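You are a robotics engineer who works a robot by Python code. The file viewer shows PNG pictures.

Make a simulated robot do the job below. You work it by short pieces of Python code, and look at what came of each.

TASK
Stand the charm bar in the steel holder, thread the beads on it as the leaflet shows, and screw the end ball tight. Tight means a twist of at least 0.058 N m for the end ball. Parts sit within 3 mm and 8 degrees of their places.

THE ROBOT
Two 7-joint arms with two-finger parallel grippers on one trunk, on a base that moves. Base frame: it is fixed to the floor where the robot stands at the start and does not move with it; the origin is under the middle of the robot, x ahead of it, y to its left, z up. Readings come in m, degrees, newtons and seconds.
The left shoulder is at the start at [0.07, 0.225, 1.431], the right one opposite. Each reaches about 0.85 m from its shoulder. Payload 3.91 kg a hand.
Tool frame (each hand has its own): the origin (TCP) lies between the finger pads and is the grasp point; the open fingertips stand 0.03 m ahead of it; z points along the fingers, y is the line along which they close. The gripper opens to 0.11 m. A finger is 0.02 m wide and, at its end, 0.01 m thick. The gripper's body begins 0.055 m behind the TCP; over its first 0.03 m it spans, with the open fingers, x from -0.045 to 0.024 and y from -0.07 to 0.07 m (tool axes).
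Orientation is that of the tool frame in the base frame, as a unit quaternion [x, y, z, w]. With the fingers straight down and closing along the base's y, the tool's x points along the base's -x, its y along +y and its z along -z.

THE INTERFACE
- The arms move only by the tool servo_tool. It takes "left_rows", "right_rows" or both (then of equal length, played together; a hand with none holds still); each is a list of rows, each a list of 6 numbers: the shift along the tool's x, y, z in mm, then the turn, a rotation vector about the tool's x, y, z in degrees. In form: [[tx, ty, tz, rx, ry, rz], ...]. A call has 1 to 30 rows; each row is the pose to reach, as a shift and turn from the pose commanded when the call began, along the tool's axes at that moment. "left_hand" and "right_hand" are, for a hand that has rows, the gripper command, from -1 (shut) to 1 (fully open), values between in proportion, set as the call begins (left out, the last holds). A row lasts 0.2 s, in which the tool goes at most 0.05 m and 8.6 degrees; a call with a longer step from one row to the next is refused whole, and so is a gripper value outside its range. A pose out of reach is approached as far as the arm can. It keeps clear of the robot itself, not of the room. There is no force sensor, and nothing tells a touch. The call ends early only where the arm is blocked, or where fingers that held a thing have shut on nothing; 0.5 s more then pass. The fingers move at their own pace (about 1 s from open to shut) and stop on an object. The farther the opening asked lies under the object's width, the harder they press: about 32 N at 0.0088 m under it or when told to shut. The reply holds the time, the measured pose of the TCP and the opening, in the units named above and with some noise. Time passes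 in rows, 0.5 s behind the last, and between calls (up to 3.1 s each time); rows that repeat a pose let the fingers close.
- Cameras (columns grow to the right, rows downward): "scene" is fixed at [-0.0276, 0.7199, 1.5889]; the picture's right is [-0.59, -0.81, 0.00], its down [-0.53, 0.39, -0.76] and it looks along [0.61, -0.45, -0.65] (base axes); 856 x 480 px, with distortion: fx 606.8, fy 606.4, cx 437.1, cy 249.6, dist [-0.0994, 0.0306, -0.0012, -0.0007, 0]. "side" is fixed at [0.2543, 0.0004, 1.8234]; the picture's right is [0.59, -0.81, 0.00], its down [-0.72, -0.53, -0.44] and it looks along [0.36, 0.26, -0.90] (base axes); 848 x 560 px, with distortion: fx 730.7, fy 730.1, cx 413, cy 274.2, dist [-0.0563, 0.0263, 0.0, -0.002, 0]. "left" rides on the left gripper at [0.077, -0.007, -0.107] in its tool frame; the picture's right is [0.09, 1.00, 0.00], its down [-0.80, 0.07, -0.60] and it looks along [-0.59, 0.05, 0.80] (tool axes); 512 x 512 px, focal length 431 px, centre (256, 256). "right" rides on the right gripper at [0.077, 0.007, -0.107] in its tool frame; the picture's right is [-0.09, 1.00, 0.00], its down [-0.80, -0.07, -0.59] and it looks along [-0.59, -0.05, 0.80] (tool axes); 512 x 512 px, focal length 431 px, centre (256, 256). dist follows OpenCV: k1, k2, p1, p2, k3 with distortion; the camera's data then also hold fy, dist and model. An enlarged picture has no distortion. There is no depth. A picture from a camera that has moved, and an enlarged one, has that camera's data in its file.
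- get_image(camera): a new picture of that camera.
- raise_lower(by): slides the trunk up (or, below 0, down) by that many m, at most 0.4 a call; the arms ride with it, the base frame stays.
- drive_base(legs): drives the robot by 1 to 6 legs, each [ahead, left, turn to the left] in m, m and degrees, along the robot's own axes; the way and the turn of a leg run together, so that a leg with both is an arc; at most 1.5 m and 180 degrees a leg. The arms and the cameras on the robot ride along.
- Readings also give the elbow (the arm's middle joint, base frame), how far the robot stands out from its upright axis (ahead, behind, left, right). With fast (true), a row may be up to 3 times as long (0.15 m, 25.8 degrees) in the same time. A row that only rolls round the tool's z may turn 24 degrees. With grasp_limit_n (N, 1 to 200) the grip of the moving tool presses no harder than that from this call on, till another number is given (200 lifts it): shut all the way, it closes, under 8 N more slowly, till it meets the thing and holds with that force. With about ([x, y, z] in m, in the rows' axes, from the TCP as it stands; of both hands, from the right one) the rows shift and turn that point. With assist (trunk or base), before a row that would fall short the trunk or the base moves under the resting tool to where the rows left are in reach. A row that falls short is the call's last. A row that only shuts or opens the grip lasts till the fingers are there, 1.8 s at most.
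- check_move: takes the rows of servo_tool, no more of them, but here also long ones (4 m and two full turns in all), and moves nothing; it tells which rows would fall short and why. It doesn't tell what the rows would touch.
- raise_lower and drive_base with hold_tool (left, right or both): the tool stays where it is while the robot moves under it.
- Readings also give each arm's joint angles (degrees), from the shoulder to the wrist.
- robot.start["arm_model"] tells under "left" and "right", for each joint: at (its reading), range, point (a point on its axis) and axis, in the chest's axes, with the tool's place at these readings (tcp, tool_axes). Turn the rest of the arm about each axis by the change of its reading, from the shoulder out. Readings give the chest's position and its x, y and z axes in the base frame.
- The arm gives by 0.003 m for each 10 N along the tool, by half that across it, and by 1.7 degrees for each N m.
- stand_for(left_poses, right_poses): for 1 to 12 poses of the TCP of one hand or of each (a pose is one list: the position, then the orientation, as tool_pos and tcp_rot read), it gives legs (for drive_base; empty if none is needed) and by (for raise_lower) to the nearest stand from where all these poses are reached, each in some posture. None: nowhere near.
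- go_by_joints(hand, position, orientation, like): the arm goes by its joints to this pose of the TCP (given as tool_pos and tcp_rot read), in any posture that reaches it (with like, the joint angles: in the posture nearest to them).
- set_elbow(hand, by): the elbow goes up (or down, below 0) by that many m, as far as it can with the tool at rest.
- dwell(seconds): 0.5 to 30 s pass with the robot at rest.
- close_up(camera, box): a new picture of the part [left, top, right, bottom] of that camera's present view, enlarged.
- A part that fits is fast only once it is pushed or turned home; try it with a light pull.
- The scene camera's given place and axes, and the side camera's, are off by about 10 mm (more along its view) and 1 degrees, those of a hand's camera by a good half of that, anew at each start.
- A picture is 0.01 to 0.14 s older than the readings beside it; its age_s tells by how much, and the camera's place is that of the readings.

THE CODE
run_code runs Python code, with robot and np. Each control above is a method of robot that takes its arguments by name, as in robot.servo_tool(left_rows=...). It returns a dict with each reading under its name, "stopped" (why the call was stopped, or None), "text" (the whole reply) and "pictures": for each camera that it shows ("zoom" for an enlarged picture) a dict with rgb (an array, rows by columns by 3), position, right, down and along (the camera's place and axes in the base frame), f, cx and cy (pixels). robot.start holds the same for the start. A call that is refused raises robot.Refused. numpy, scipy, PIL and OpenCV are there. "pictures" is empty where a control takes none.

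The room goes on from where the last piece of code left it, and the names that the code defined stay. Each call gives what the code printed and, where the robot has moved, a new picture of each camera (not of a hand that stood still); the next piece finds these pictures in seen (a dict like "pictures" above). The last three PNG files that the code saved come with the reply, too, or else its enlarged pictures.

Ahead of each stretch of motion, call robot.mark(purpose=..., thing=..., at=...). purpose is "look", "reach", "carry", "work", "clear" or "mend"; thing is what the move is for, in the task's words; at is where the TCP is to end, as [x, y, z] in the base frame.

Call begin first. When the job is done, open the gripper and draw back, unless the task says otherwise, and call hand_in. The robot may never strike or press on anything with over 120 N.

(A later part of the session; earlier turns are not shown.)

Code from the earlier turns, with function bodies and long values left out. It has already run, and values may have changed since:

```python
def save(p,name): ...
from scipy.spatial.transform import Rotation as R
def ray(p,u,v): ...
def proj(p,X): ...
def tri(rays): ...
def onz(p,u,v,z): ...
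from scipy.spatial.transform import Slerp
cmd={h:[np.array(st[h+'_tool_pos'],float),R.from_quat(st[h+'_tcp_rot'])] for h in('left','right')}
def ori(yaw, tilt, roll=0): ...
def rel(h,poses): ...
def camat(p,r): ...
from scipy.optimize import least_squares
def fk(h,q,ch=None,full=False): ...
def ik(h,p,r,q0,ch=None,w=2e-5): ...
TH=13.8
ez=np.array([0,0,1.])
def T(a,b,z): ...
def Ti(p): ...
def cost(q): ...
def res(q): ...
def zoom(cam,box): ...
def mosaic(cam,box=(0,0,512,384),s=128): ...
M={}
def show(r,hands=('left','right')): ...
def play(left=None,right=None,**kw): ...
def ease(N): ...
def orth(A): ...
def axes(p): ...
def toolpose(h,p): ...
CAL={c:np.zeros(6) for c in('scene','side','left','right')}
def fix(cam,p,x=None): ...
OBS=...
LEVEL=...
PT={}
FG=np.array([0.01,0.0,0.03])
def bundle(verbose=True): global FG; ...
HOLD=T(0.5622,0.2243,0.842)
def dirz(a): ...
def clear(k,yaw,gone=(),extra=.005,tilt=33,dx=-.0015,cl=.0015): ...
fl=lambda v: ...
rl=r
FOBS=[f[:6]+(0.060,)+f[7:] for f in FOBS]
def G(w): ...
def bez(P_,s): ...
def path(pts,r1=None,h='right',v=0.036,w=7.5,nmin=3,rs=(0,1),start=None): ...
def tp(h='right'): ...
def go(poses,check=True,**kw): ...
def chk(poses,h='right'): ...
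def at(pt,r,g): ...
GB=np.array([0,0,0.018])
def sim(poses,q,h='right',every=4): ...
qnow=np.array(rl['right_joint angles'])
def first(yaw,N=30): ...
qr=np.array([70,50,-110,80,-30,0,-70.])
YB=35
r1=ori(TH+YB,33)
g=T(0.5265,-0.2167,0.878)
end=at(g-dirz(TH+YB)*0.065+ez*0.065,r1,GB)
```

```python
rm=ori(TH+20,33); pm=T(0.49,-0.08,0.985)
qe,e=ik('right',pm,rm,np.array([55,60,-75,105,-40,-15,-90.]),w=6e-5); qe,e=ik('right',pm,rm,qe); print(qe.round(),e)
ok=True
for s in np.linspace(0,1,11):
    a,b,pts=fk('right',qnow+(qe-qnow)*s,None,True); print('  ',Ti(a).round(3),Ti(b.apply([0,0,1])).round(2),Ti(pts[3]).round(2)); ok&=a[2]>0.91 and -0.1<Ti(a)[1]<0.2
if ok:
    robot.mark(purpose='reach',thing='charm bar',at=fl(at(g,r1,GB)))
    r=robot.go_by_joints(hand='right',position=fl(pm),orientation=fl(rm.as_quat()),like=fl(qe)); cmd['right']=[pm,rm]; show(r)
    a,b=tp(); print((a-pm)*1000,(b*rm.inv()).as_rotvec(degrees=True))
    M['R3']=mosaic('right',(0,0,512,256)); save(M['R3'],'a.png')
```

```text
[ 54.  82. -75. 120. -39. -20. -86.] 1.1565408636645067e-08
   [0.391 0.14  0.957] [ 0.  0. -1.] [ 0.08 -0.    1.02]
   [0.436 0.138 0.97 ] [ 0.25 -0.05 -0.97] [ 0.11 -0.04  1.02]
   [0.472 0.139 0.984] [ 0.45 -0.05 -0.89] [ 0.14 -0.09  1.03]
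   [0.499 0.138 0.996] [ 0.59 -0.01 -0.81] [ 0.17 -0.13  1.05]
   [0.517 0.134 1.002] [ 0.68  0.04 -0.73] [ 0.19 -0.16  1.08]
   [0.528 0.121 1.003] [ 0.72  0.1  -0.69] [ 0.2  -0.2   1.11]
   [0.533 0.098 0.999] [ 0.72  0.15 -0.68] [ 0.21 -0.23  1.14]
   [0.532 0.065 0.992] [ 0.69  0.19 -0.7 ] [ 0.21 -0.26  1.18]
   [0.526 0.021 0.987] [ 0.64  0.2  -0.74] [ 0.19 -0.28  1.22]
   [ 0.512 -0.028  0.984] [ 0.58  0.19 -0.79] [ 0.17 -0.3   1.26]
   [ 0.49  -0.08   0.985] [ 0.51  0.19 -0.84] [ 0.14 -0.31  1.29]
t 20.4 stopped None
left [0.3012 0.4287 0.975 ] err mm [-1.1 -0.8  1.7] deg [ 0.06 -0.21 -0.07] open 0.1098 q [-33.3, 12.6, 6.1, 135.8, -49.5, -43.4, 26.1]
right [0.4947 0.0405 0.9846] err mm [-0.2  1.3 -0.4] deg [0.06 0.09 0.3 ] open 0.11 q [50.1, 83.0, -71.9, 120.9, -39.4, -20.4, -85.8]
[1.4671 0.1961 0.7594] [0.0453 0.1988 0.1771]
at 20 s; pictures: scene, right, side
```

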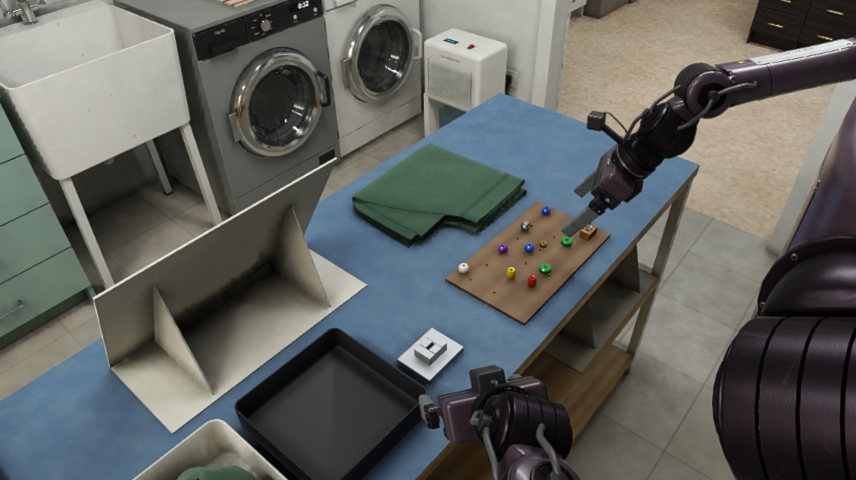

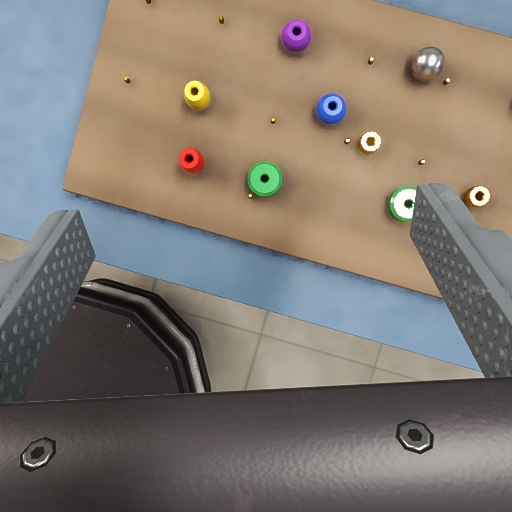

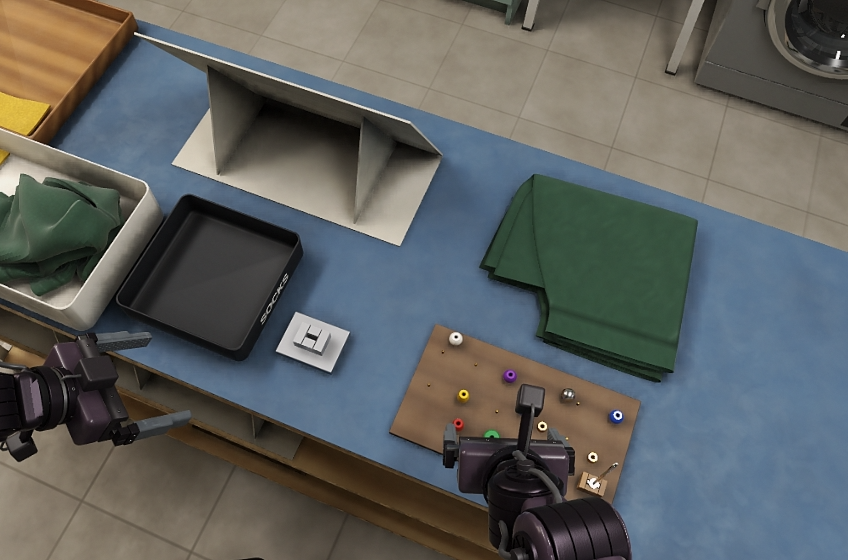

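View /workdir/runs/start0/a.png

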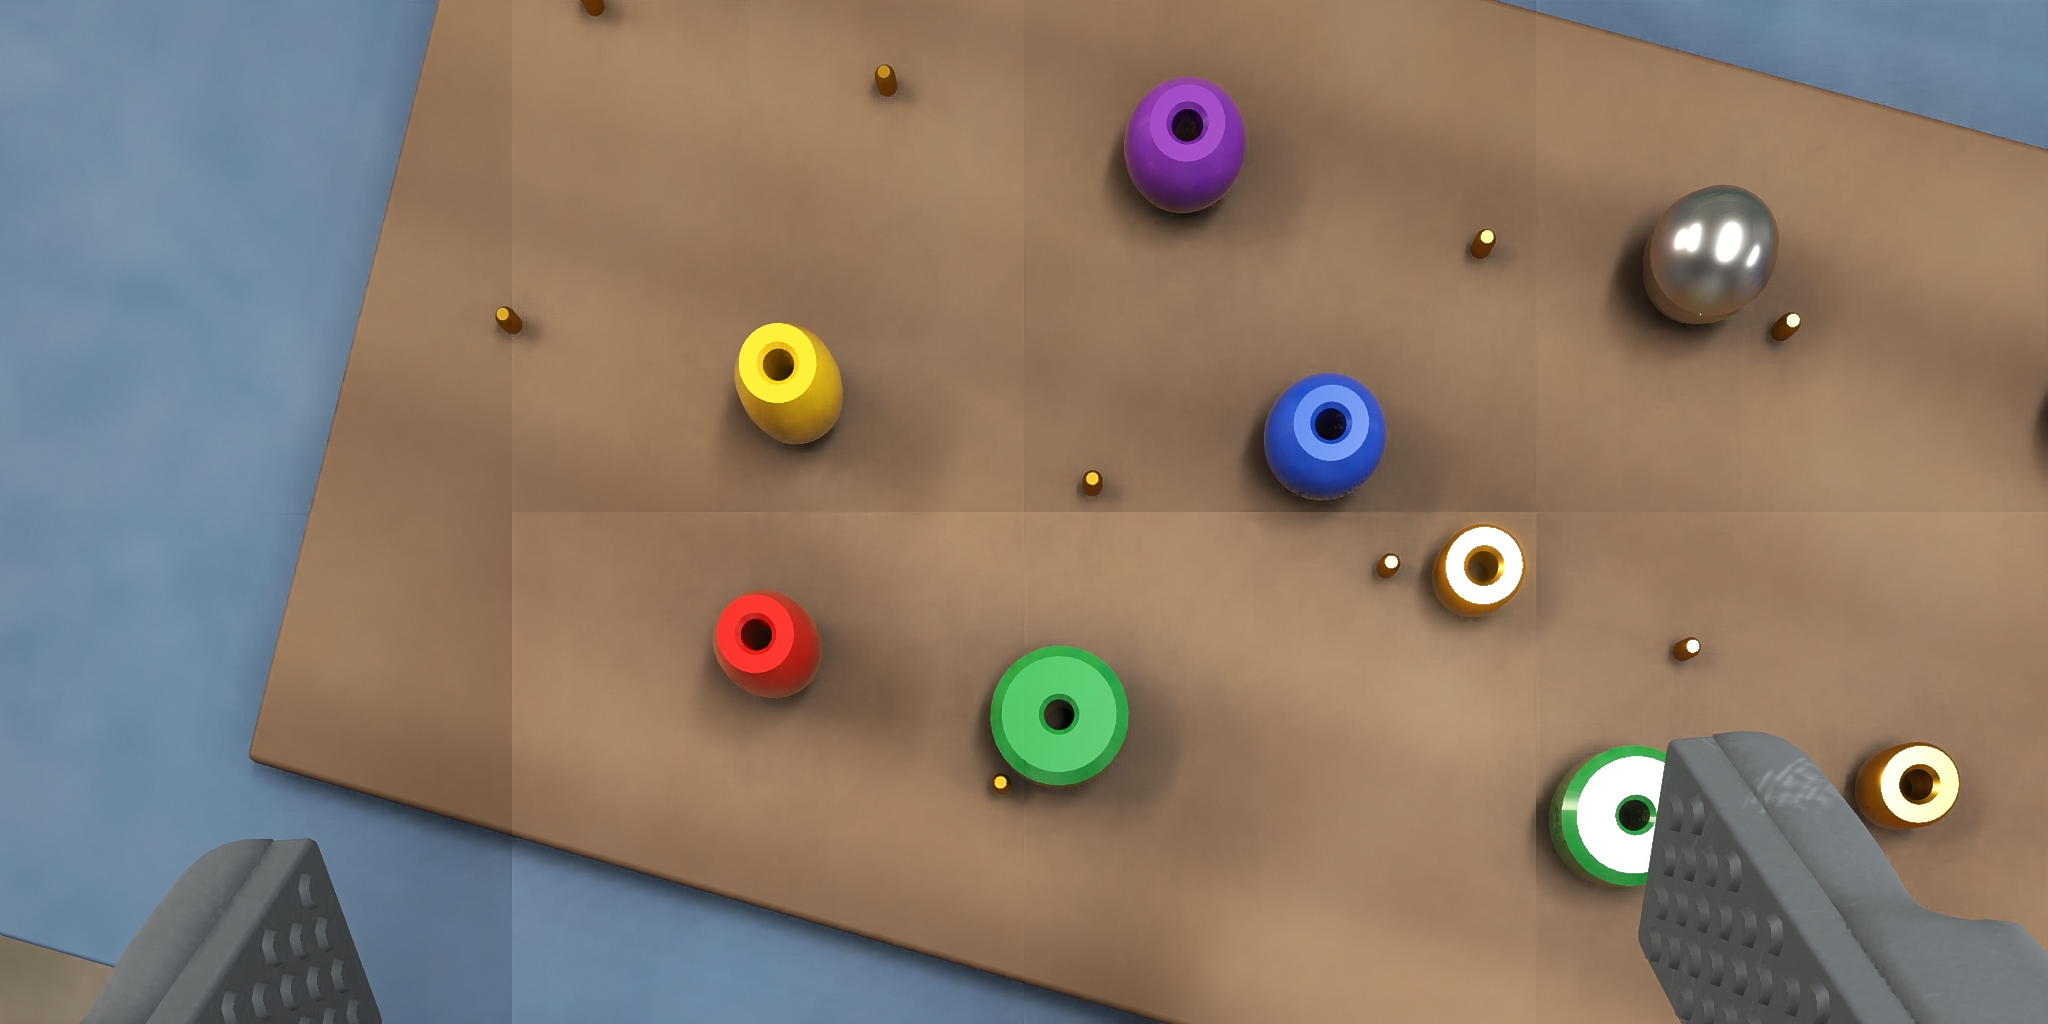

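```python
M['S3']=zoom('scene',[530,165,670,245]); save(M['S3'],'b.png')
for yaw in(20,40,60):
    r1=ori(TH+yaw,33)
    a=path([at(T(0.44,-0.17,0.96),r1,GB),at(g-dirz(TH+yaw)*0.05+ez*0.04,r1,GB)],r1); b=path([at(g,r1,GB)],start=a[-1]); c=path([at(g+ez*.06,r1,GB)],start=b[-1]); d=path([at(T(.569,.226,0.94),r1,GB)],start=c[-1]); e=path([at(T(.569,.226,0.84),r1,GB)],start=d[-1]); f=path([at(T(.569,.226,0.99),r1,GB)],start=e[-1])
    print(yaw,chk(a+b+c+d+e+f))
```

```text
20 every row is in reach
40 every row is in reach
60 every row is in reach
at 20 s; pictures: scene, side, b.png
```

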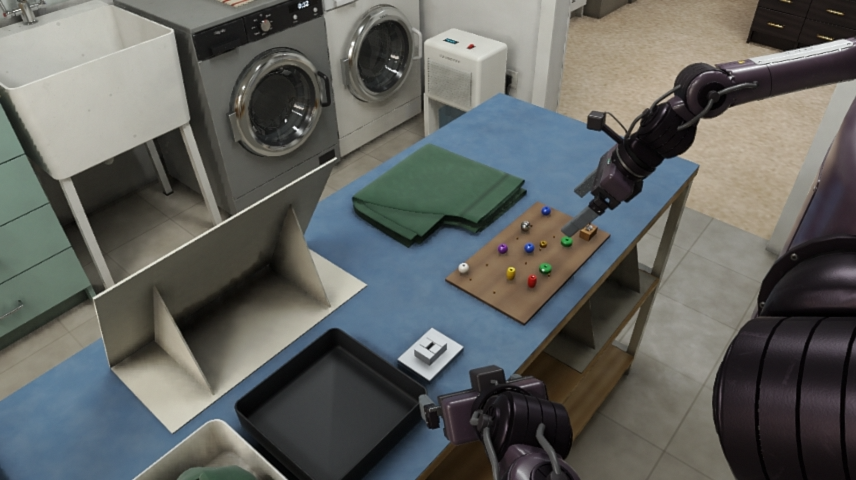

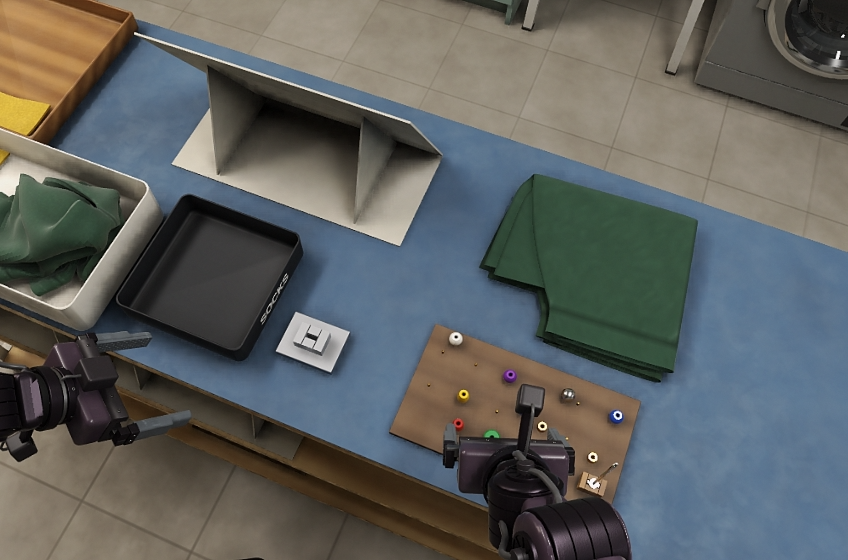

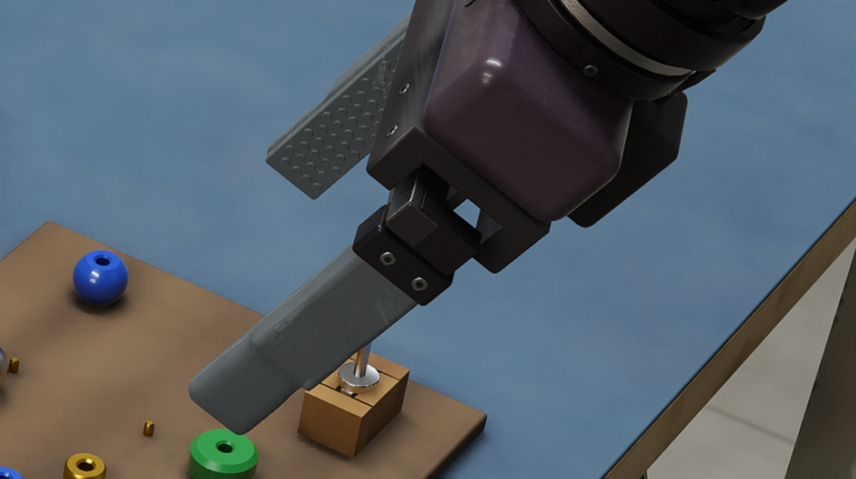

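```python
OBS['R3']=('right',dict(p1=(502.5,314),p3=(884,71),p4=(1000.5,783),p5=(1092,479),p6=(1391,562),p7=(1692.5,646),p8=(1487,236),p9=(1793,320),purple=(1187,125),yellow=(778.5,364),red=(756.5,634),green1=(1059,714.5),blue1=(1331,424),gold1=(1483,566),gold2=(1916,784),green2=(1635,815),bNL=(251,756),ball=(1710,256)))
FOBS+=[('S3','scene','right','R3',1,1,.055,(266,160)),('S3','scene','right','R3',-1,1,.055,(314,200))]
FOBS=[f[:6]+(0.055,)+f[7:] for f in FOBS]
NU={}
def moved(p,h,u):
    a,_=toolpose(h,p); Q=R.from_rotvec(u[3:]); d=dict(p); d['position']=a+u[:3]+Q.apply(p['position']-a); d['right'],d['down'],d['along']=Q.apply(axes(p)); return d
def projN(p,X):
    d=X-p['position']; z=d@p['along']; return np.c_[p['cx']+p['f']*(d@p['right'])/z,p['cy']+p['f']*(d@p['down'])/z]
def bundle(verbose=True,sp=0.0007,sr=0.1):
    global FG
    names=sorted({k for c,o in OBS.values() for k in o}); cams=list(CAL); ix={k:i for i,k in enumerate(names)}
    for k in names:
        if k not in PT:
            rs=[ray(fix(c,M[v]),*o[k]) for v,(c,o) in OBS.items() if k in o]
            PT[k]=tri(rs)[0] if len(rs)>1 else rs[0][0]+rs[0][1]*(0.83-rs[0][0][2])/rs[0][1][2]
    hv=sorted({v for v,(c,o) in OBS.items() if c in('left','right')}|{f[3] for f in FOBS}); n0=27+6*len(hv)
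    camof={v:c for v,(c,o) in OBS.items()}; camof.update({f[0]:f[1] for f in FOBS}); camof.update({f[3]:f[2] for f in FOBS}); cache={}
    def f(x,lab=False):
        cal={c:x[6*i:6*i+6] for i,c in enumerate(cams)}; fg=x[24:27]; nu={v:x[27+6*i:33+6*i] for i,v in enumerate(hv)}; X=x[n0:].reshape(-1,3); out=[];lb=[]; V={};TP={}
        for v,c in camof.items():
            key=(v,cal[c].tobytes(),nu[v].tobytes() if v in nu else b'')
            if key not in cache:
                p=moved(M[v],c,nu[v]) if v in nu else M[v]; cache[key]=(fix(c,p,cal[c]),toolpose(c,p) if v in nu else None)
            V[v],TP[v]=cache[key]
        for v,(c,o) in OBS.items():
            e=(projN(V[v],X[[ix[k] for k in o]])-np.array(list(o.values())))/(1.5 if c in('left','right') else 1); out+=list(e); lb+=[(v,k) for k in o]
        for v,c,h,w,sx,sy,ho,uv in FOBS:
            a,b=TP[w]; out.append((proj(V[v],a+b.apply([sx*fg[0],sy*(ho+fg[1]),fg[2]]))-uv)/(3 if c==h else 1.5)); lb.append((v,'f',sx,sy))
        if lab: return out,lb
        for g_ in LEVEL:
            z=np.array([X[ix[k],2] for k in g_ if k in ix]); out.append((z-z.mean())/0.0002)
        for c in cams:
            s=1 if c in('scene','side') else .55; out.append(cal[c]/(s*np.array([.01,.01,.015,.017,.017,.017])))
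        for v in hv: out.append(nu[v]/np.r_[[sp]*3,[np.radians(sr)]*3])
        out.append((fg-[0.01,0,0.03])/[0.002,0.002,0.003])
        return np.concatenate(out)
    x0=np.concatenate([CAL[c] for c in cams]+[FG]+[NU.get(v,np.zeros(6)) for v in hv]+[PT[k] for k in names])
    s=least_squares(f,x0,x_scale=0.001,loss='soft_l1',f_scale=2,max_nfev=20); x=s.x; sd=np.sqrt(np.diag(np.linalg.pinv(s.jac.T@s.jac)))
    for i,c in enumerate(cams): CAL[c]=x[6*i:6*i+6]; print(c,(CAL[c][:3]*1000).round(2),np.degrees(CAL[c][3:]).round(2),'sd',(sd[6*i:6*i+3]*1000).round(1))
    FG=x[24:27]; print('finger',FG,'sd',sd[24:27],'cost',s.cost)
    for i,v in enumerate(hv): NU[v]=x[27+6*i:33+6*i]; print('  ',v,(NU[v][:3]*1000).round(1),np.degrees(NU[v][3:]).round(2))
    for i,k in enumerate(names): PT[k]=x[n0+3*i:n0+3+3*i]
    out,lb=f(x,True); e=np.array([np.linalg.norm(o) for o in out]); print('rms',np.sqrt((e**2).mean()),[(lb[i],out[i].round(1)) for i in np.argsort(-e)[:5]])
    for k in (names if verbose is True else verbose or []): print(k,Ti(PT[k]),(sd[n0+3*ix[k]:][:3]*1000).round(1))
bundle(['p5','bNL','tip','flange','kNL','kNR','kFL','kFR','wNL','wNR','wFL','wFR'])
```

```text
scene [-5.42  2.16 -6.84] [ 0.13 -0.28 -0.04] sd [1.8 1.9 2.2]
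side [ 2.7  -8.48  1.67] [ 0.49  0.23 -0.4 ] sd [3.4 3.4 2.1]
left [ 5.69  0.4  -5.21] [ 0.06  0.08 -0.05] sd [0.4 0.6 0.9]
right [ 1.73 -5.68  6.73] [ 0.45  0.35 -0.25] sd [0.3 0.7 0.9]
finger [0.0097 0.0012 0.0281] sd [0.0001 0.0003 0.001 ] cost 80.49537699272668
   L0 [-0.2 -1.   0.3] [-0.02  0.1   0.  ]
   L1 [-0.3 -0.6  0.4] [-0.   -0.06 -0.09]
   L2 [0.  0.7 0.4] [ 0.   -0.05  0.07]
   R0 [ 0.1  0.4 -0.1] [ 0.04  0.01 -0.01]
   R1 [ 0.5  0.2 -0.8] [-0.03  0.01 -0.01]
   R2 [0.1 0.1 0.3] [-0.03 -0.01  0.06]
   R3 [-0.2 -0.1 -0.6] [-0.01  0.02  0.02]
rms 0.9011737932643997 [(('S0e', 'wNL'), array([ 1.1, -4.1])), (('S0d', 'bFL'), array([-0.1, -3.9])), (('L1', 'wNL'), array([ 0.5, -2.8])), (('S0d', 'gold2'), array([-0.1,  2.7])), (('S0d', 'blue1'), array([0.1, 2.4]))]
p5 [ 0.577  -0.0624  0.8137] [0.6 0.5 1. ]
bNL [0.4919 0.0684 0.8077] [0.5 0.4 0.9]
tip [ 0.528  -0.2175  0.9494] [0.7 0.7 0.9]
flange [ 0.5273 -0.217   0.8299] [0.8 0.7 1.1]
kNL [0.555  0.248  0.8304] [0.6 0.6 0.9]
kNR [0.5559 0.2032 0.8304] [0.6 0.5 0.9]
kFL [0.5879 0.2488 0.8303] [0.7 0.6 0.9]
kFR [0.5889 0.2036 0.8305] [0.7 0.6 0.9]
wNL [ 0.5166 -0.1998  0.8264] [0.7 0.7 1. ]
wNR [ 0.5172 -0.2341  0.8265] [0.8 0.7 1. ]
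wFL [ 0.5387 -0.2001  0.8264] [0.7 0.7 1. ]
wFR [ 0.5387 -0.2343  0.8265] [0.8 0.7 1. ]
at 20 s; pictures: none, as the robot has not moved
```

```python
def boxes(w):
    B=[((-.045,-.075,-.13),(.026,.075,-.055)),((.06,-.012,-.14),(.105,.028,-.098))]
    for s in(-1,1):
        for (x,t0,z0,z1) in((.01,.011,0,.03),(.012,.017,-.055,0),(.015,.022,-.07,-.035)):
            y=sorted([s*w/2,s*(w/2+t0)]); B.append(((-x,y[0],z0),(x,y[1],z1)))
    return B
def gap(pose,w,X):
    Y=pose[1].inv().apply(X-pose[0])
    return min(np.linalg.norm(np.clip(np.array(lo)-Y,0,None)+np.clip(Y-np.array(hi),0,None),axis=1).min() for lo,hi in boxes(w))
def gaps(poses,w0,w1,X): print('gaps',[int(1000*min(gap(p,w,X) for w in (np.linspace(w0,w1,5) if i<8 else [w1]))) for i,p in enumerate(poses)])
BAR=np.linspace(PT['flange'],PT['tip'],40)
YB=50; r1=ori(TH+YB,33); g=T(0.5276,-0.2172,0.880)
a=path([at(T(0.44,-0.17,0.96),r1,GB),at(g-dirz(TH+YB)*0.11+ez*0.04,r1,GB),at(g-dirz(TH+YB)*0.06+ez*0.02,r1,GB),at(g,r1,GB)],r1,v=0.022)
gaps(a,.11,.026,BAR)
if min(gap(p,.026,BAR) for p in a)>0.009:
    r=go(a,right_hand=G(0.026))
    M['R4']=mosaic('right',(0,0,512,384)); save(M['R4'],'a.png')
    M['S4']=zoom('scene',[530,170,670,250]); save(M['S4'],'b.png')
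```

```text
gaps [72, 66, 58, 48, 37, 24, 14, 19, 38, 39, 45, 47, 39, 25, 14, 11, 12, 12]
t 24.2 stopped None
right [ 0.5585 -0.0938  0.8956] err mm [-1.4  0.1  0.5] deg [0.13 0.23 0.01] open 0.0255 q [49.4, 74.9, -77.2, 77.3, -39.6, 21.2, -136.2]
 cam-derived [ 0.5605 -0.0937  0.895 ] [ 0.522  -0.2247  0.895 ] err [ 0.7  0.2 -0.1] [0.35 0.35 0.13] chest z 1.3204
at 24 s; pictures: scene, right, side, b.png
```

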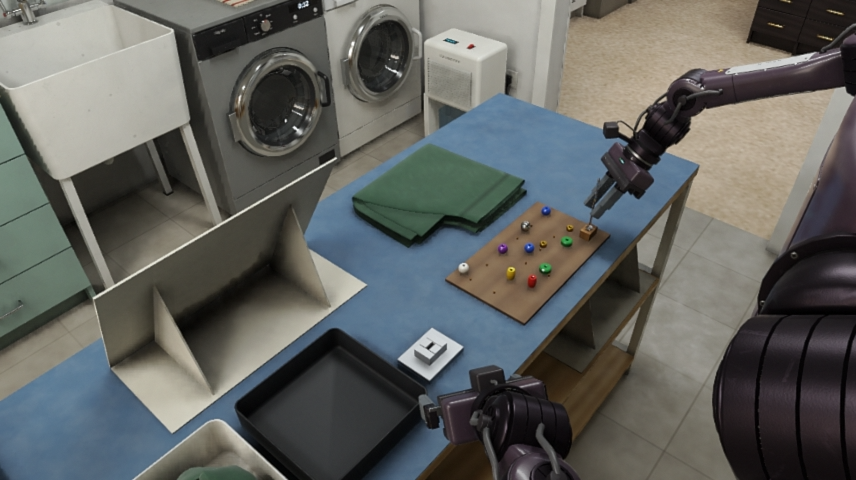

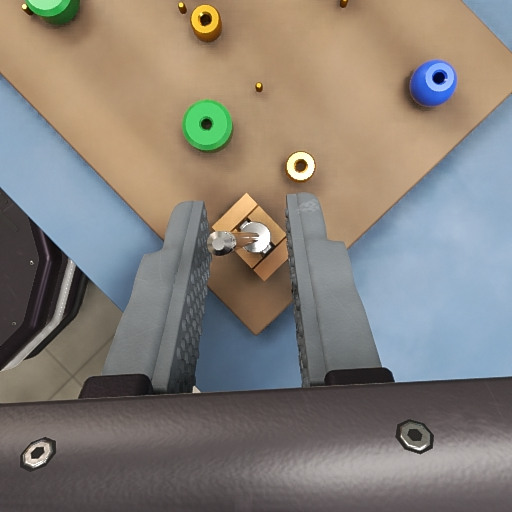

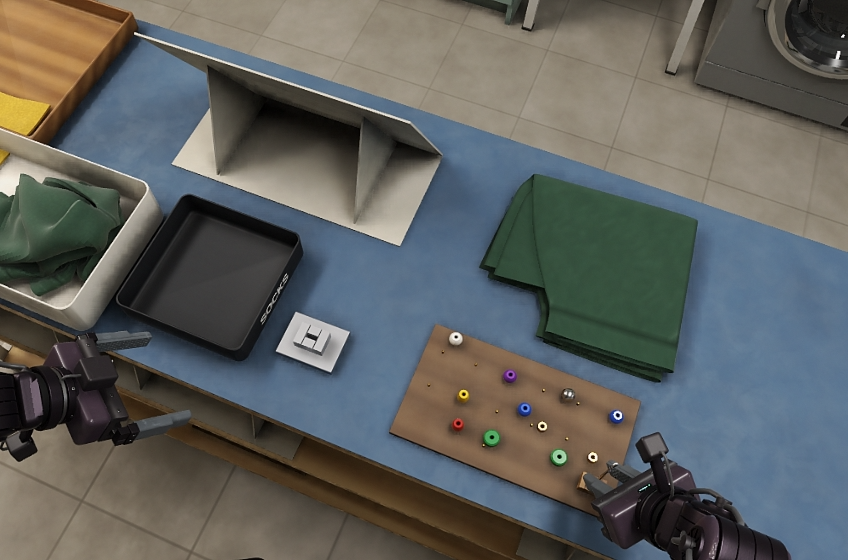

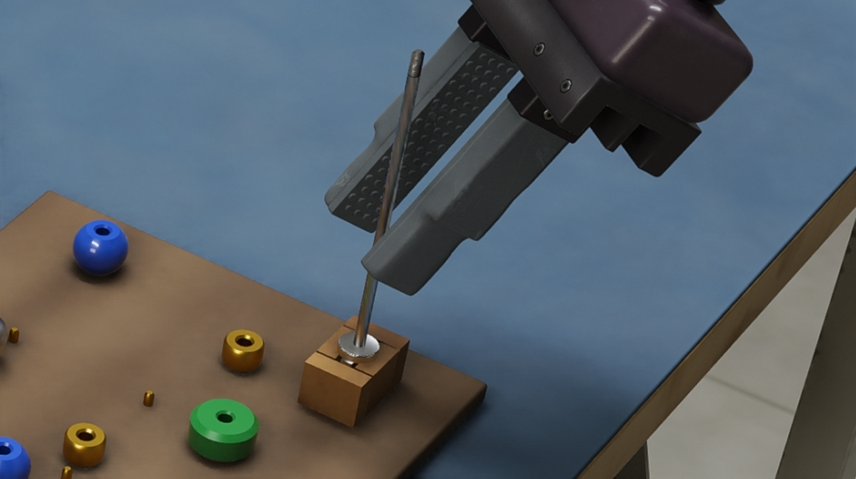

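View /workdir/runs/start0/a.png

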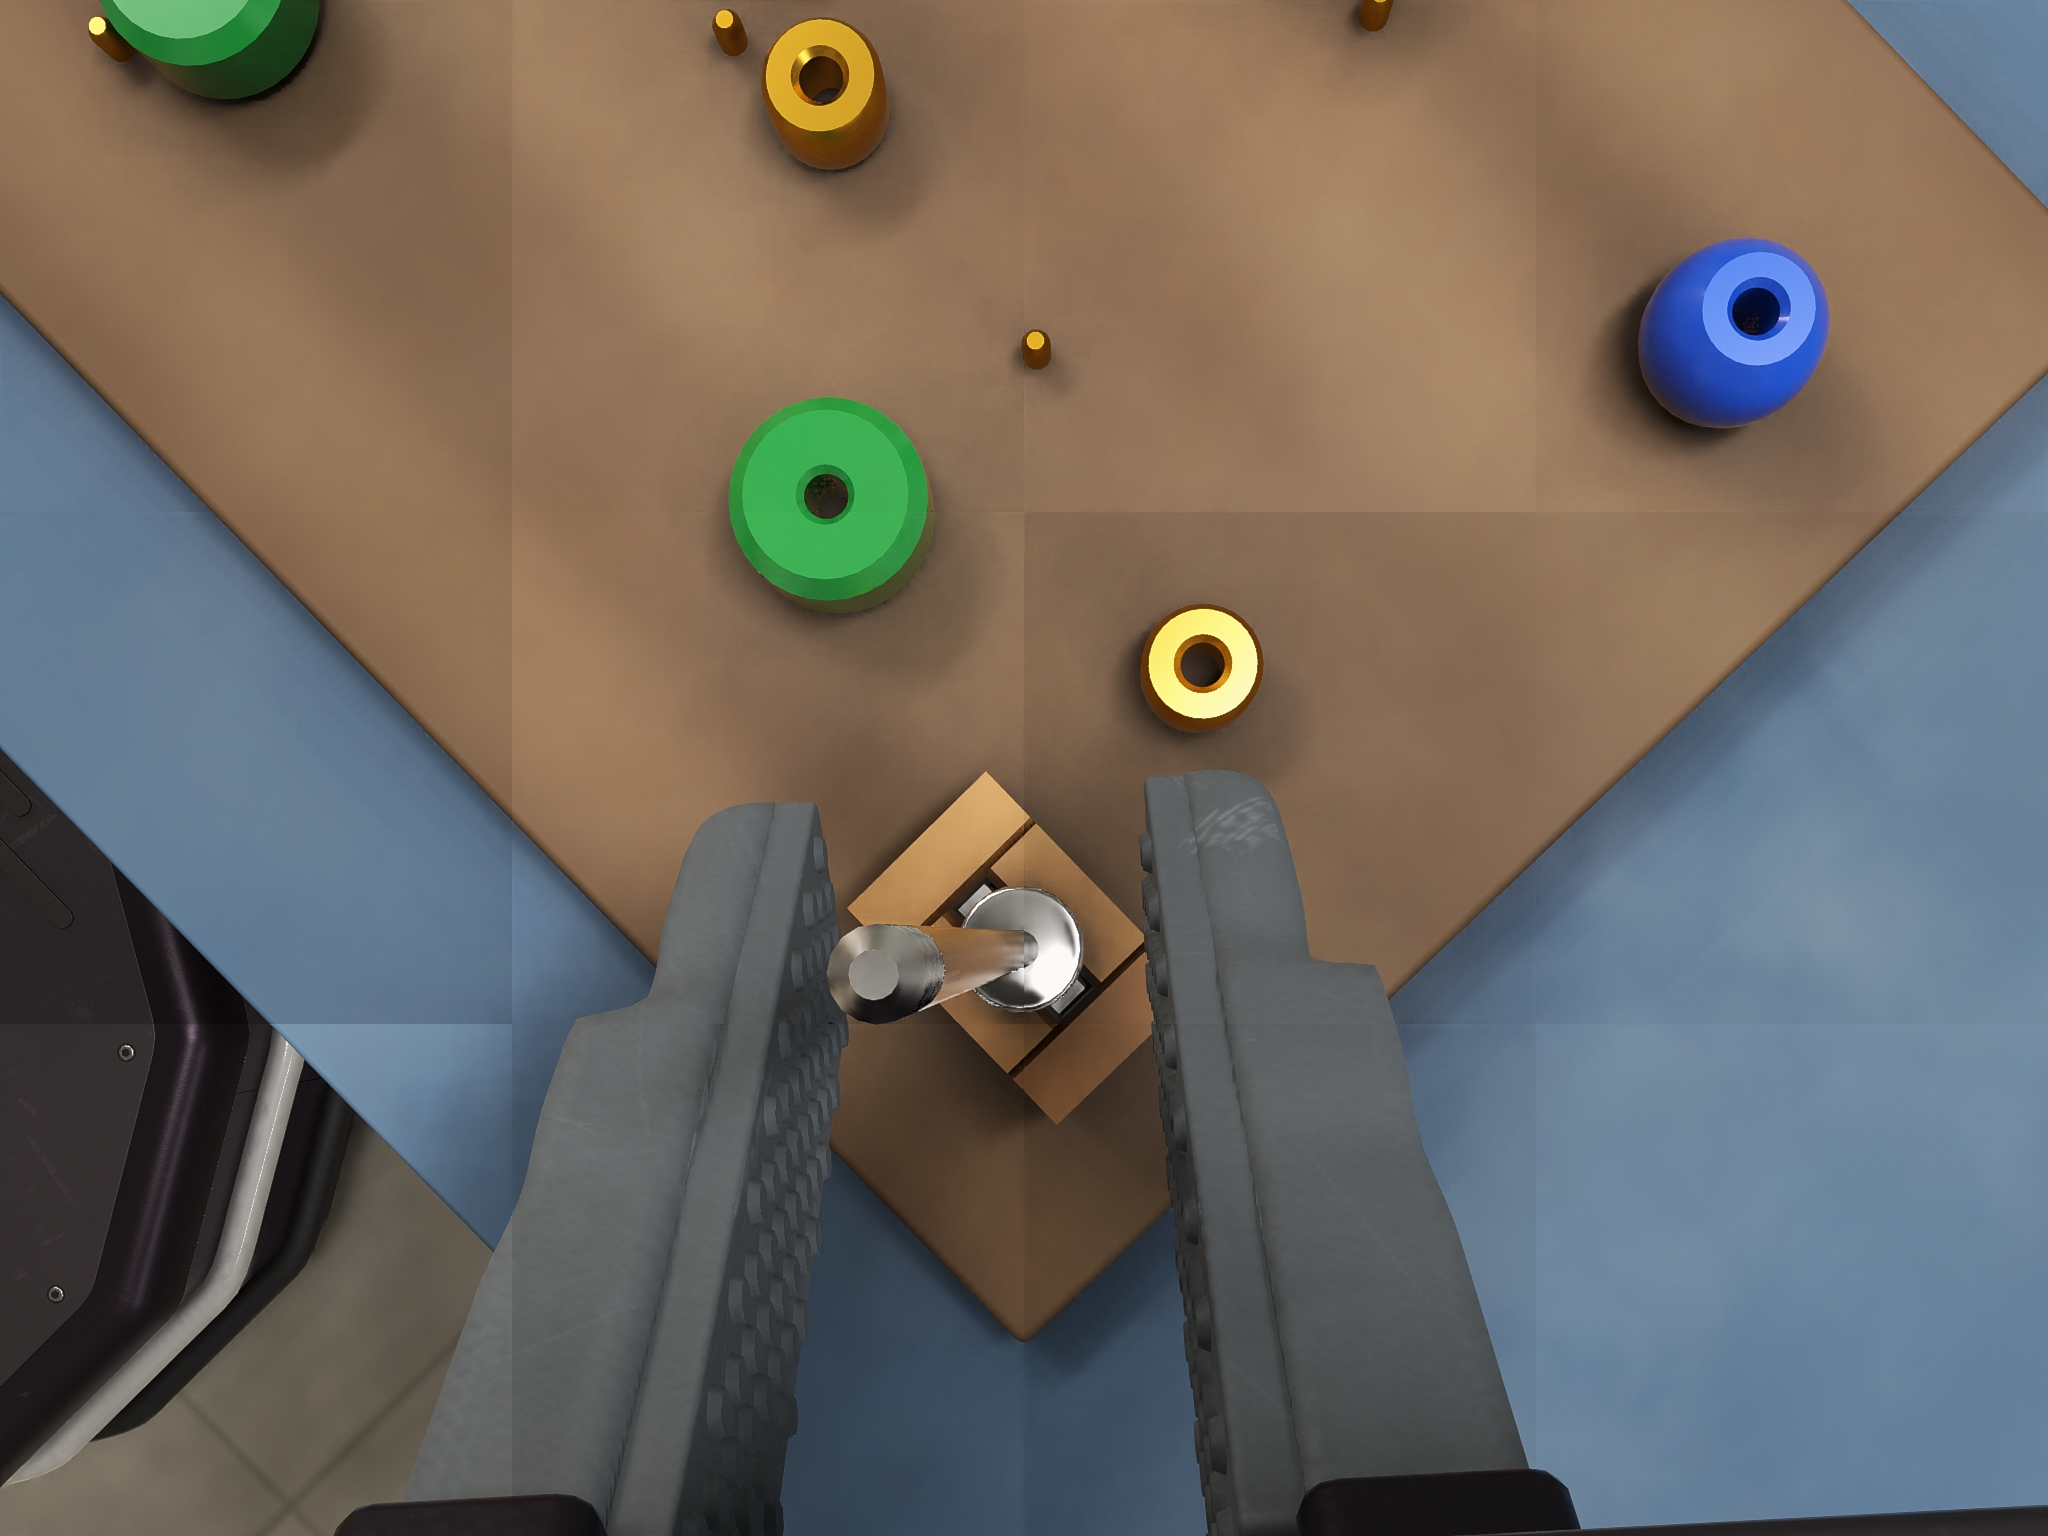

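```python
OBS['R4']=('right',dict(p4=(97,26),p6=(724.5,19),p7=(1035.5,340.5),gold1=(821,78),green2=(826,496),gold2=(1202.5,664),blue2=(1756,311.5),bNR=(1024,1339),wFL=(986,771),wNL=(846,908),wNR=(1057,1125),tip=(873.5,975),flange=(1021,949)))
OBS['S4']=('scene',dict(tip=(418,51),flange=(359,344),gold2=(244,341),blue2=(102,230),green2=(225,418),gold1=(86,435)))
FOBS+=[('R4','right','right','R4',1,-1,.01275,(817,802)),('R4','right','right','R4',1,1,.01275,(1145,778)),('S4','scene','right','R4',1,1,.01275,(329,212))]
bundle(['p5','bNL','tip','flange','kNL','kNR','kFL','kFR','wNL','wNR','wFL','wFR'])
a,b=toolpose('right',moved(M['R4'],'right',NU['R4']))
for k in('tip','flange'): print(k,b.inv().apply(PT[k]-a)*1000)
print('cam in tool',b.inv().apply(fix('right',moved(M['R4'],'right',NU['R4']))['position']-a))
```

```text
scene [-4.52  0.51 -7.04] [ 0.05 -0.33 -0.04] sd [1.6 1.6 1.9]
side [ 2.2  -8.42  2.12] [ 0.5   0.26 -0.42] sd [3.1 3.3 1.8]
left [ 5.57  0.66 -4.77] [ 0.08  0.12 -0.04] sd [0.4 0.6 0.8]
right [ 1.58 -5.41  7.03] [ 0.47  0.39 -0.25] sd [0.2 0.6 0.8]
finger [0.0097 0.0009 0.0276] sd [0.0001 0.0002 0.0009] cost 89.72340443518979
   L0 [-0.3 -1.2  0.4] [-0.01  0.09  0.01]
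   L1 [-0.4 -0.5  0.3] [ 0.01 -0.05 -0.09]
   L2 [-0.1  0.7  0.3] [-0.   -0.04  0.06]
   R0 [ 0.1  0.6 -0.2] [ 0.01  0.   -0.03]
   R1 [ 0.5  0.1 -0.9] [-0.03  0.01 -0.02]
   R2 [0.1 0.  0.3] [-0.03 -0.01  0.05]
   R3 [ 0.2  0.1 -0.5] [-0.02 -0.01  0.03]
   R4 [-0.1 -0.1  0.1] [-0.01 -0.01 -0.  ]
rms 0.9070838870288896 [(('S0e', 'wNL'), array([ 1.2, -4.7])), (('S0d', 'bFL'), array([-0. , -3.9])), (('S0d', 'gold2'), array([-0.1,  2.5])), (('L1', 'wNL'), array([ 0.4, -2.5])), (('S0d', 'blue1'), array([0.1, 2.3]))]
p5 [ 0.5772 -0.0624  0.8137] [0.5 0.4 0.8]
bNL [0.4921 0.0683 0.8076] [0.4 0.4 0.8]
tip [ 0.5282 -0.2172  0.9495] [0.5 0.5 0.8]
flange [ 0.528  -0.2173  0.8294] [0.5 0.5 0.8]
kNL [0.5552 0.2479 0.8304] [0.5 0.5 0.8]
kNR [0.5561 0.2031 0.8304] [0.5 0.5 0.8]
kFL [0.5881 0.2487 0.8304] [0.6 0.5 0.8]
kFR [0.5891 0.2035 0.8305] [0.7 0.5 0.8]
wNL [ 0.517  -0.2001  0.8262] [0.5 0.5 0.8]
wNR [ 0.5173 -0.2341  0.8263] [0.5 0.5 0.8]
wFL [ 0.5389 -0.2001  0.8263] [0.5 0.5 0.8]
wFR [ 0.539  -0.2343  0.8263] [0.6 0.6 0.8]
tip [ 37.9579  -0.467  -40.2569]
flange [-27.8238   0.3654  60.1971]
cam in tool [ 0.077   0.0086 -0.0981]
at 24 s; pictures: none, as the robot has not moved
```

```python
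def hold(n=1): return [(cmd['right'][0].copy(),cmd['right'][1])]*n
def zat(cam,X,s):
    p=robot.get_image(camera=cam)['pictures'][cam]; u,v=proj(fix(cam,p),X); H_,W_=p['rgb'].shape[:2]; w=s*W_/H_
    l=int(np.clip(round(u-w/2),0,W_-w)); t=int(np.clip(round(v-s/2),0,H_-s))
    return zoom(cam,[l,t,l+int(w),t+s])
r=go(hold(),check=False,right_hand=-1,grasp_limit_n=25)
z=zoom('right',[200,190,300,290]); save(z,'a.png'); M['R5']=z
```

```text
t 25.6 stopped None
right [ 0.5588 -0.0936  0.896 ] err mm [-1.1  0.3  0.9] deg [0.16 0.12 0.09] open 0.0027 q [49.4, 75.0, -77.2, 77.5, -39.7, 20.9, -136.2]
 cam-derived [ 0.5604 -0.0921  0.8958] [ 0.5222 -0.2231  0.8958] err [0.5 1.7 0.8] [0.24 0.21 0.13] chest z 1.3204
at 26 s; pictures: scene, right, side, a.png
```

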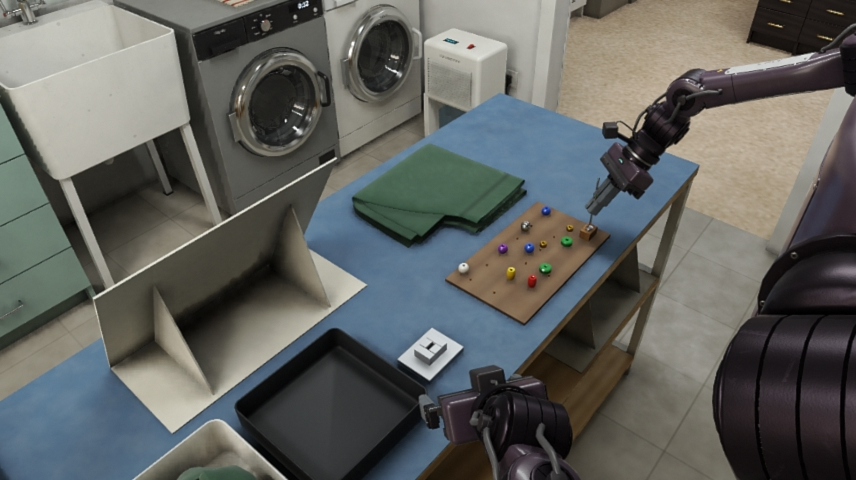

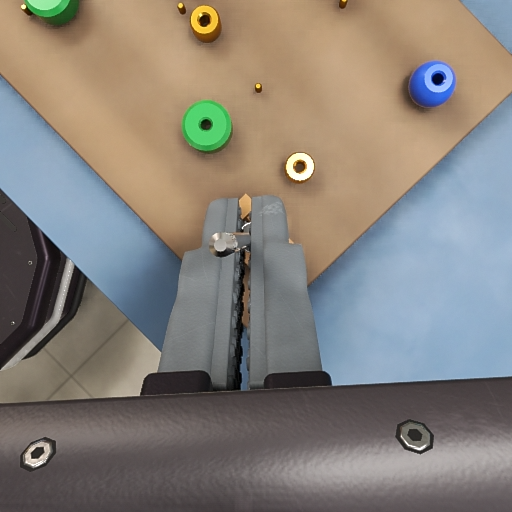

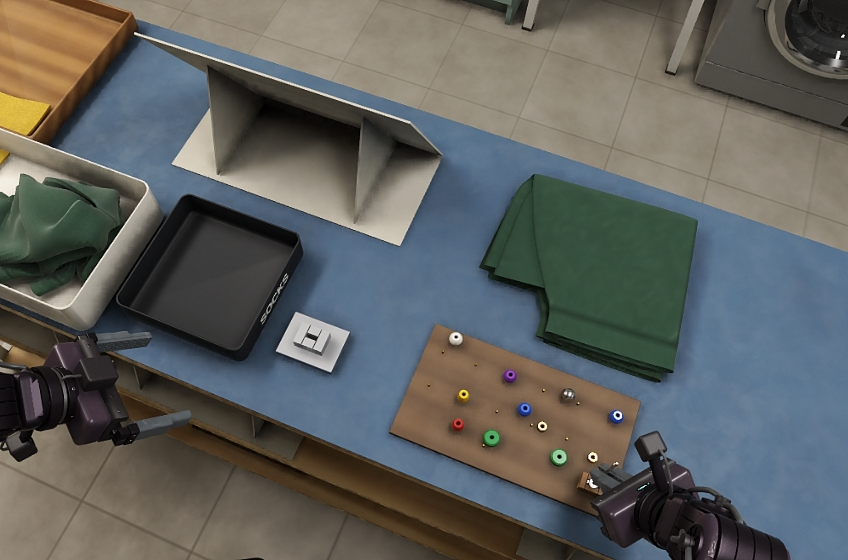

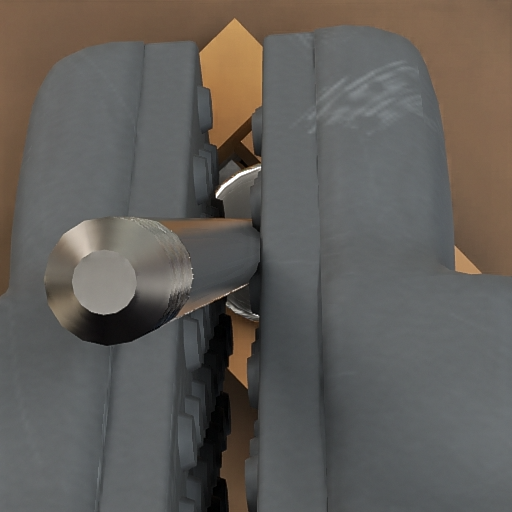

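```python
def route(pts,r1=None,rad=0.03,v=0.036,v0=0.004,v1=0.004,acc=0.004,w=7.5,rs=(0,0),start=None,h='right'):
    """polyline with rounded corners, speeding up and slowing down smoothly; the turn runs between rs[0] m after the start and rs[1] m before the end"""
    p0,r0=start or cmd[h]; r1=r0 if r1 is None else r1; W=[np.array(p0,float)]+[np.array(p,float) for p in pts]; C=[W[0]]
    rad=[rad]*len(pts) if np.isscalar(rad) else rad
    for i in range(1,len(W)-1):
        a,b=W[i-1]-W[i],W[i+1]-W[i]; la,lb=np.linalg.norm(a),np.linalg.norm(b); ra=rad[i-1]; ra,rb=(ra,ra) if np.isscalar(ra) else ra
        C+=[bez([W[i]+a/la*min(ra,la*(1 if i==1 else .5)),W[i],W[i]+b/lb*min(rb,lb*(1 if i==len(W)-2 else .5))],s) for s in np.linspace(0,1,20)]
    C=np.array(C+[W[-1]]); Ls=np.r_[0,np.cumsum(np.linalg.norm(np.diff(C,axis=0),axis=1))]; Lt=Ls[-1]
    s=np.linspace(0,Lt,2000); ang=np.degrees((r0.inv()*r1).magnitude()); u=np.clip((s-rs[0])/(Lt-rs[0]-rs[1]),0,1); fr=0.6*u+0.4*(3*u*u-2*u**3)
    vv=np.minimum(v,w/np.maximum(1e-9,np.gradient(fr*ang,s))); vv[0]=min(vv[0],v0); vv[-1]=min(vv[-1],v1); ds=s[1]
    for i in range(1,len(s)): vv[i]=min(vv[i],np.sqrt(vv[i-1]**2+2*acc*ds))
    for i in range(len(s)-2,-1,-1): vv[i]=min(vv[i],np.sqrt(vv[i+1]**2+2*acc*ds))
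    t=np.r_[0,np.cumsum(ds/vv[1:])]; N=int(np.ceil(t[-1])); sl=Slerp([0,1],R.concatenate([r0,r1])); out=[]
    for x in np.interp(np.arange(1,N+1)/N*t[-1],t,s):
        out.append((np.array([np.interp(x,Ls,C[:,k]) for k in range(3)]),sl(float(np.clip(np.interp(x,s,fr),0,1)))))
    return out
WC=np.mean([PT[k] for k in('wNL','wNR','wFL','wFR')],0); HC=np.mean([PT[k] for k in('kNL','kNR','kFL','kFR')],0)
r2=ori(TH+YB+0.8,33); gH=g+HC-WC; seat=at(gH,r2,GB); p0=cmd['right'][0]
a=route([p0+ez*0.06,seat+ez*0.056,seat+ez*0.024],r2,rad=[(0.035,0.06),(0.06,0.028)],acc=0.003,rs=(0.05,0.02)); print(len(a))
robot.mark(purpose='carry',thing='charm bar',at=fl(seat))
r=go(a)
def flip(p): return np.ascontiguousarray(p['rgb'][::-1,::-1])
M['L6']=zat('left',HC+ez*.012,86); M['S6']=zat('scene',HC+ez*.012,60); M['R6']=zoom('right',[170,160,340,330])
save(M['L6'],'a.png'); save(M['S6'],'b.png'); save(M['R6'],'c.png')
```

```text
24
t 31.4 stopped None
right [0.4976 0.3468 0.9237] err mm [0.5 0.1 0.4] deg [ 0.14  0.12 -0.12] open 0.0029 q [57.7, 29.3, -78.9, 88.0, -45.9, -24.7, -103.1]
 cam-derived [0.4975 0.3472 0.9233] [0.566  0.2185 0.9233] err [0.4 0.5 0.1] [ 0.08  0.15 -0.22] chest z 1.32
at 31 s; pictures: scene, right, side, a.png, b.png, c.png
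```

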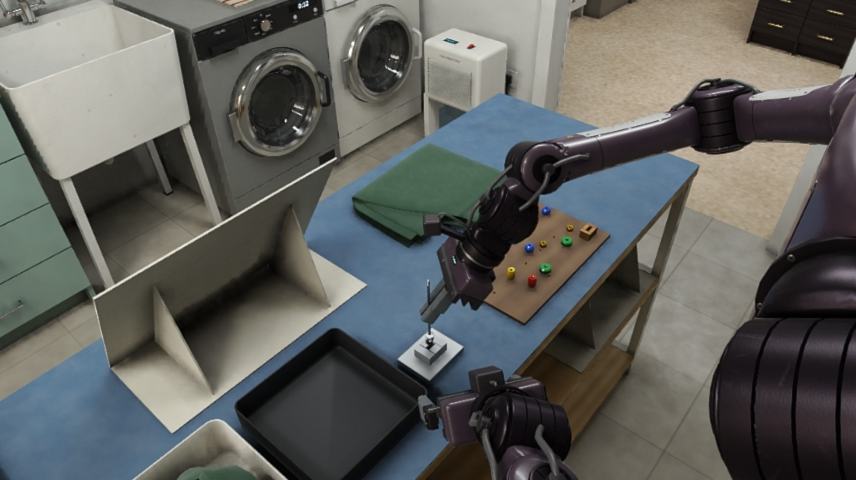

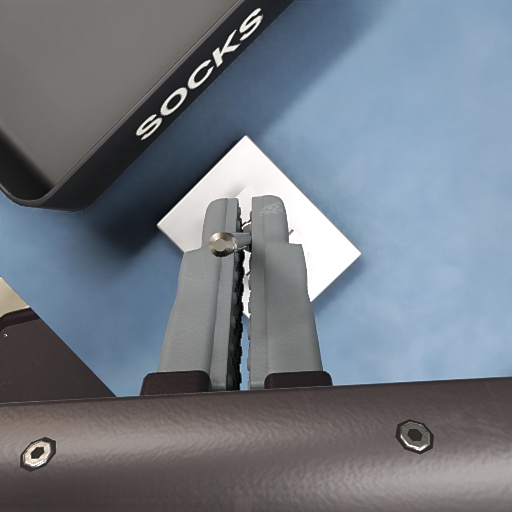

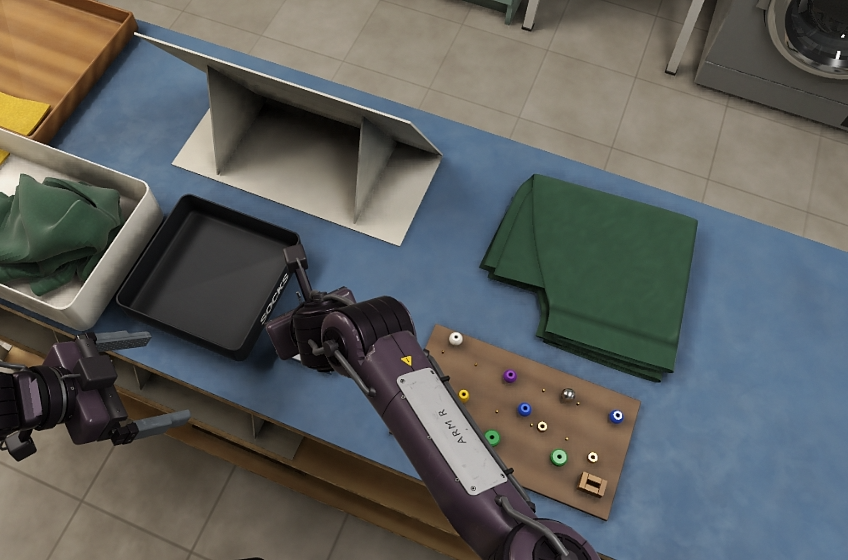

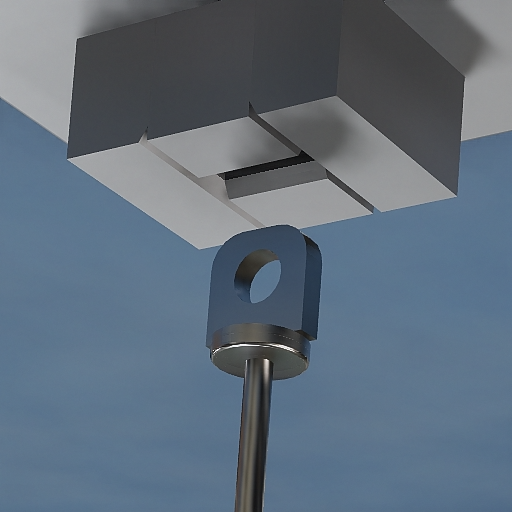

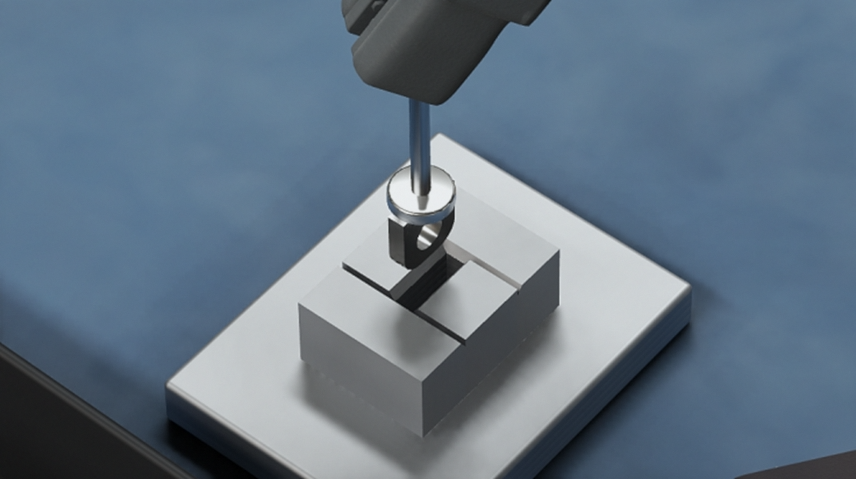

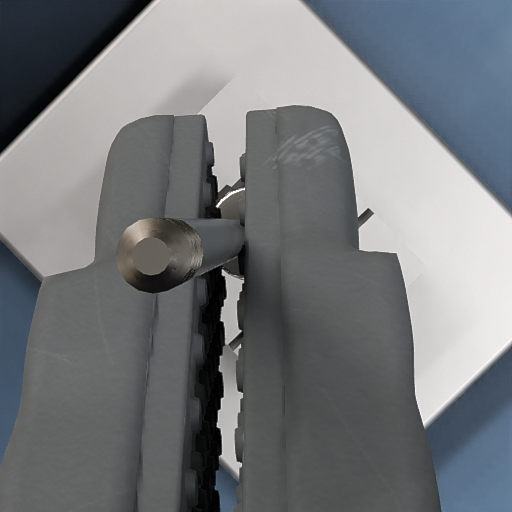

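```python
def reg(cam,p,obs):
    """shift the camera a little so that known points fall on their pixels"""
    d=fix(cam,p); X=np.array([PT[k] for k in obs]); U=np.array(list(obs.values()),float)
    def f(x):
        e=dict(d); e['position']=d['position']+x/1000; return np.r_[(projN(e,X)-U).ravel(),x/1.0]
    s=least_squares(f,np.zeros(3)); d['position']=d['position']+s.x/1000; print(cam,'shift',s.x.round(2),'res',s.fun[:-3].round(1)); return d
l=reg('left',M['L6'],dict(kNL=(337,95),kNR=(67,158),kFL=(458,195),kFR=(199,249)))
s=reg('scene',M['S6'],dict(kNL=(421,381),kNR=(561,250),kFL=(299,305)))
rr=reg('right',seen['right'],dict(hFL=(246,136),hNL=(157,226),hFR=(361.5,253)))
X,e=tri([ray(l,260,361),ray(s,421,189)]); print((Ti(X)-Ti(HC))*1000,e)
X,e=tri([ray(l,260,361),ray(s,421,189),ray(rr,1018/4,951/4)]); print((Ti(X)-Ti(HC))*1000,e)
```

```text
left shift [ 0.47 -0.19 -0.51] res [-0.8 -0.1  0.8  0.4 -0.1 -0.1  0.2 -0.2]
scene shift [-0.02 -0.08  0.07] res [ 1.6  1.6 -1.2 -0.3 -0.4 -1.3]
right shift [0.81 1.31 0.04] res [-0.1 -0.4  0.3 -0.9 -0.2  0.5]
[ 1.2411  0.9354 26.8825] [0.0, 0.0]
[ 0.916   1.1443 27.1251] [0.1, 0.2, 0.1]
at 31 s; pictures: none, as the robot has not moved
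```

```python
p0=cmd['right'][0]; d=T(-0.001,-0.0011,0)
a=route([p0+d-ez*0.005,p0+d-ez*0.0247],rad=0.002,v=0.004,v0=0.002,v1=0.0012,acc=0.0008); print(len(a))
r=go(a)
M['L7']=zat('left',HC+ez*.008,86); M['S7']=zat('scene',HC+ez*.008,60)
save(M['L7'],'a.png'); save(M['S7'],'b.png')
```

```text
9
t 33.6 stopped None
right [0.4966 0.3454 0.8988] err mm [ 0.2 -0.   0.2] deg [ 0.11  0.01 -0.32] open 0.0029 q [55.9, 28.7, -80.6, 85.4, -42.1, -24.2, -106.0]
 cam-derived [0.4976 0.3459 0.8991] [0.5657 0.2172 0.8991] err [1.2 0.4 0.6] [ 0.14 -0.01 -0.24] chest z 1.32
at 34 s; pictures: scene, right, side, a.png, b.png
```

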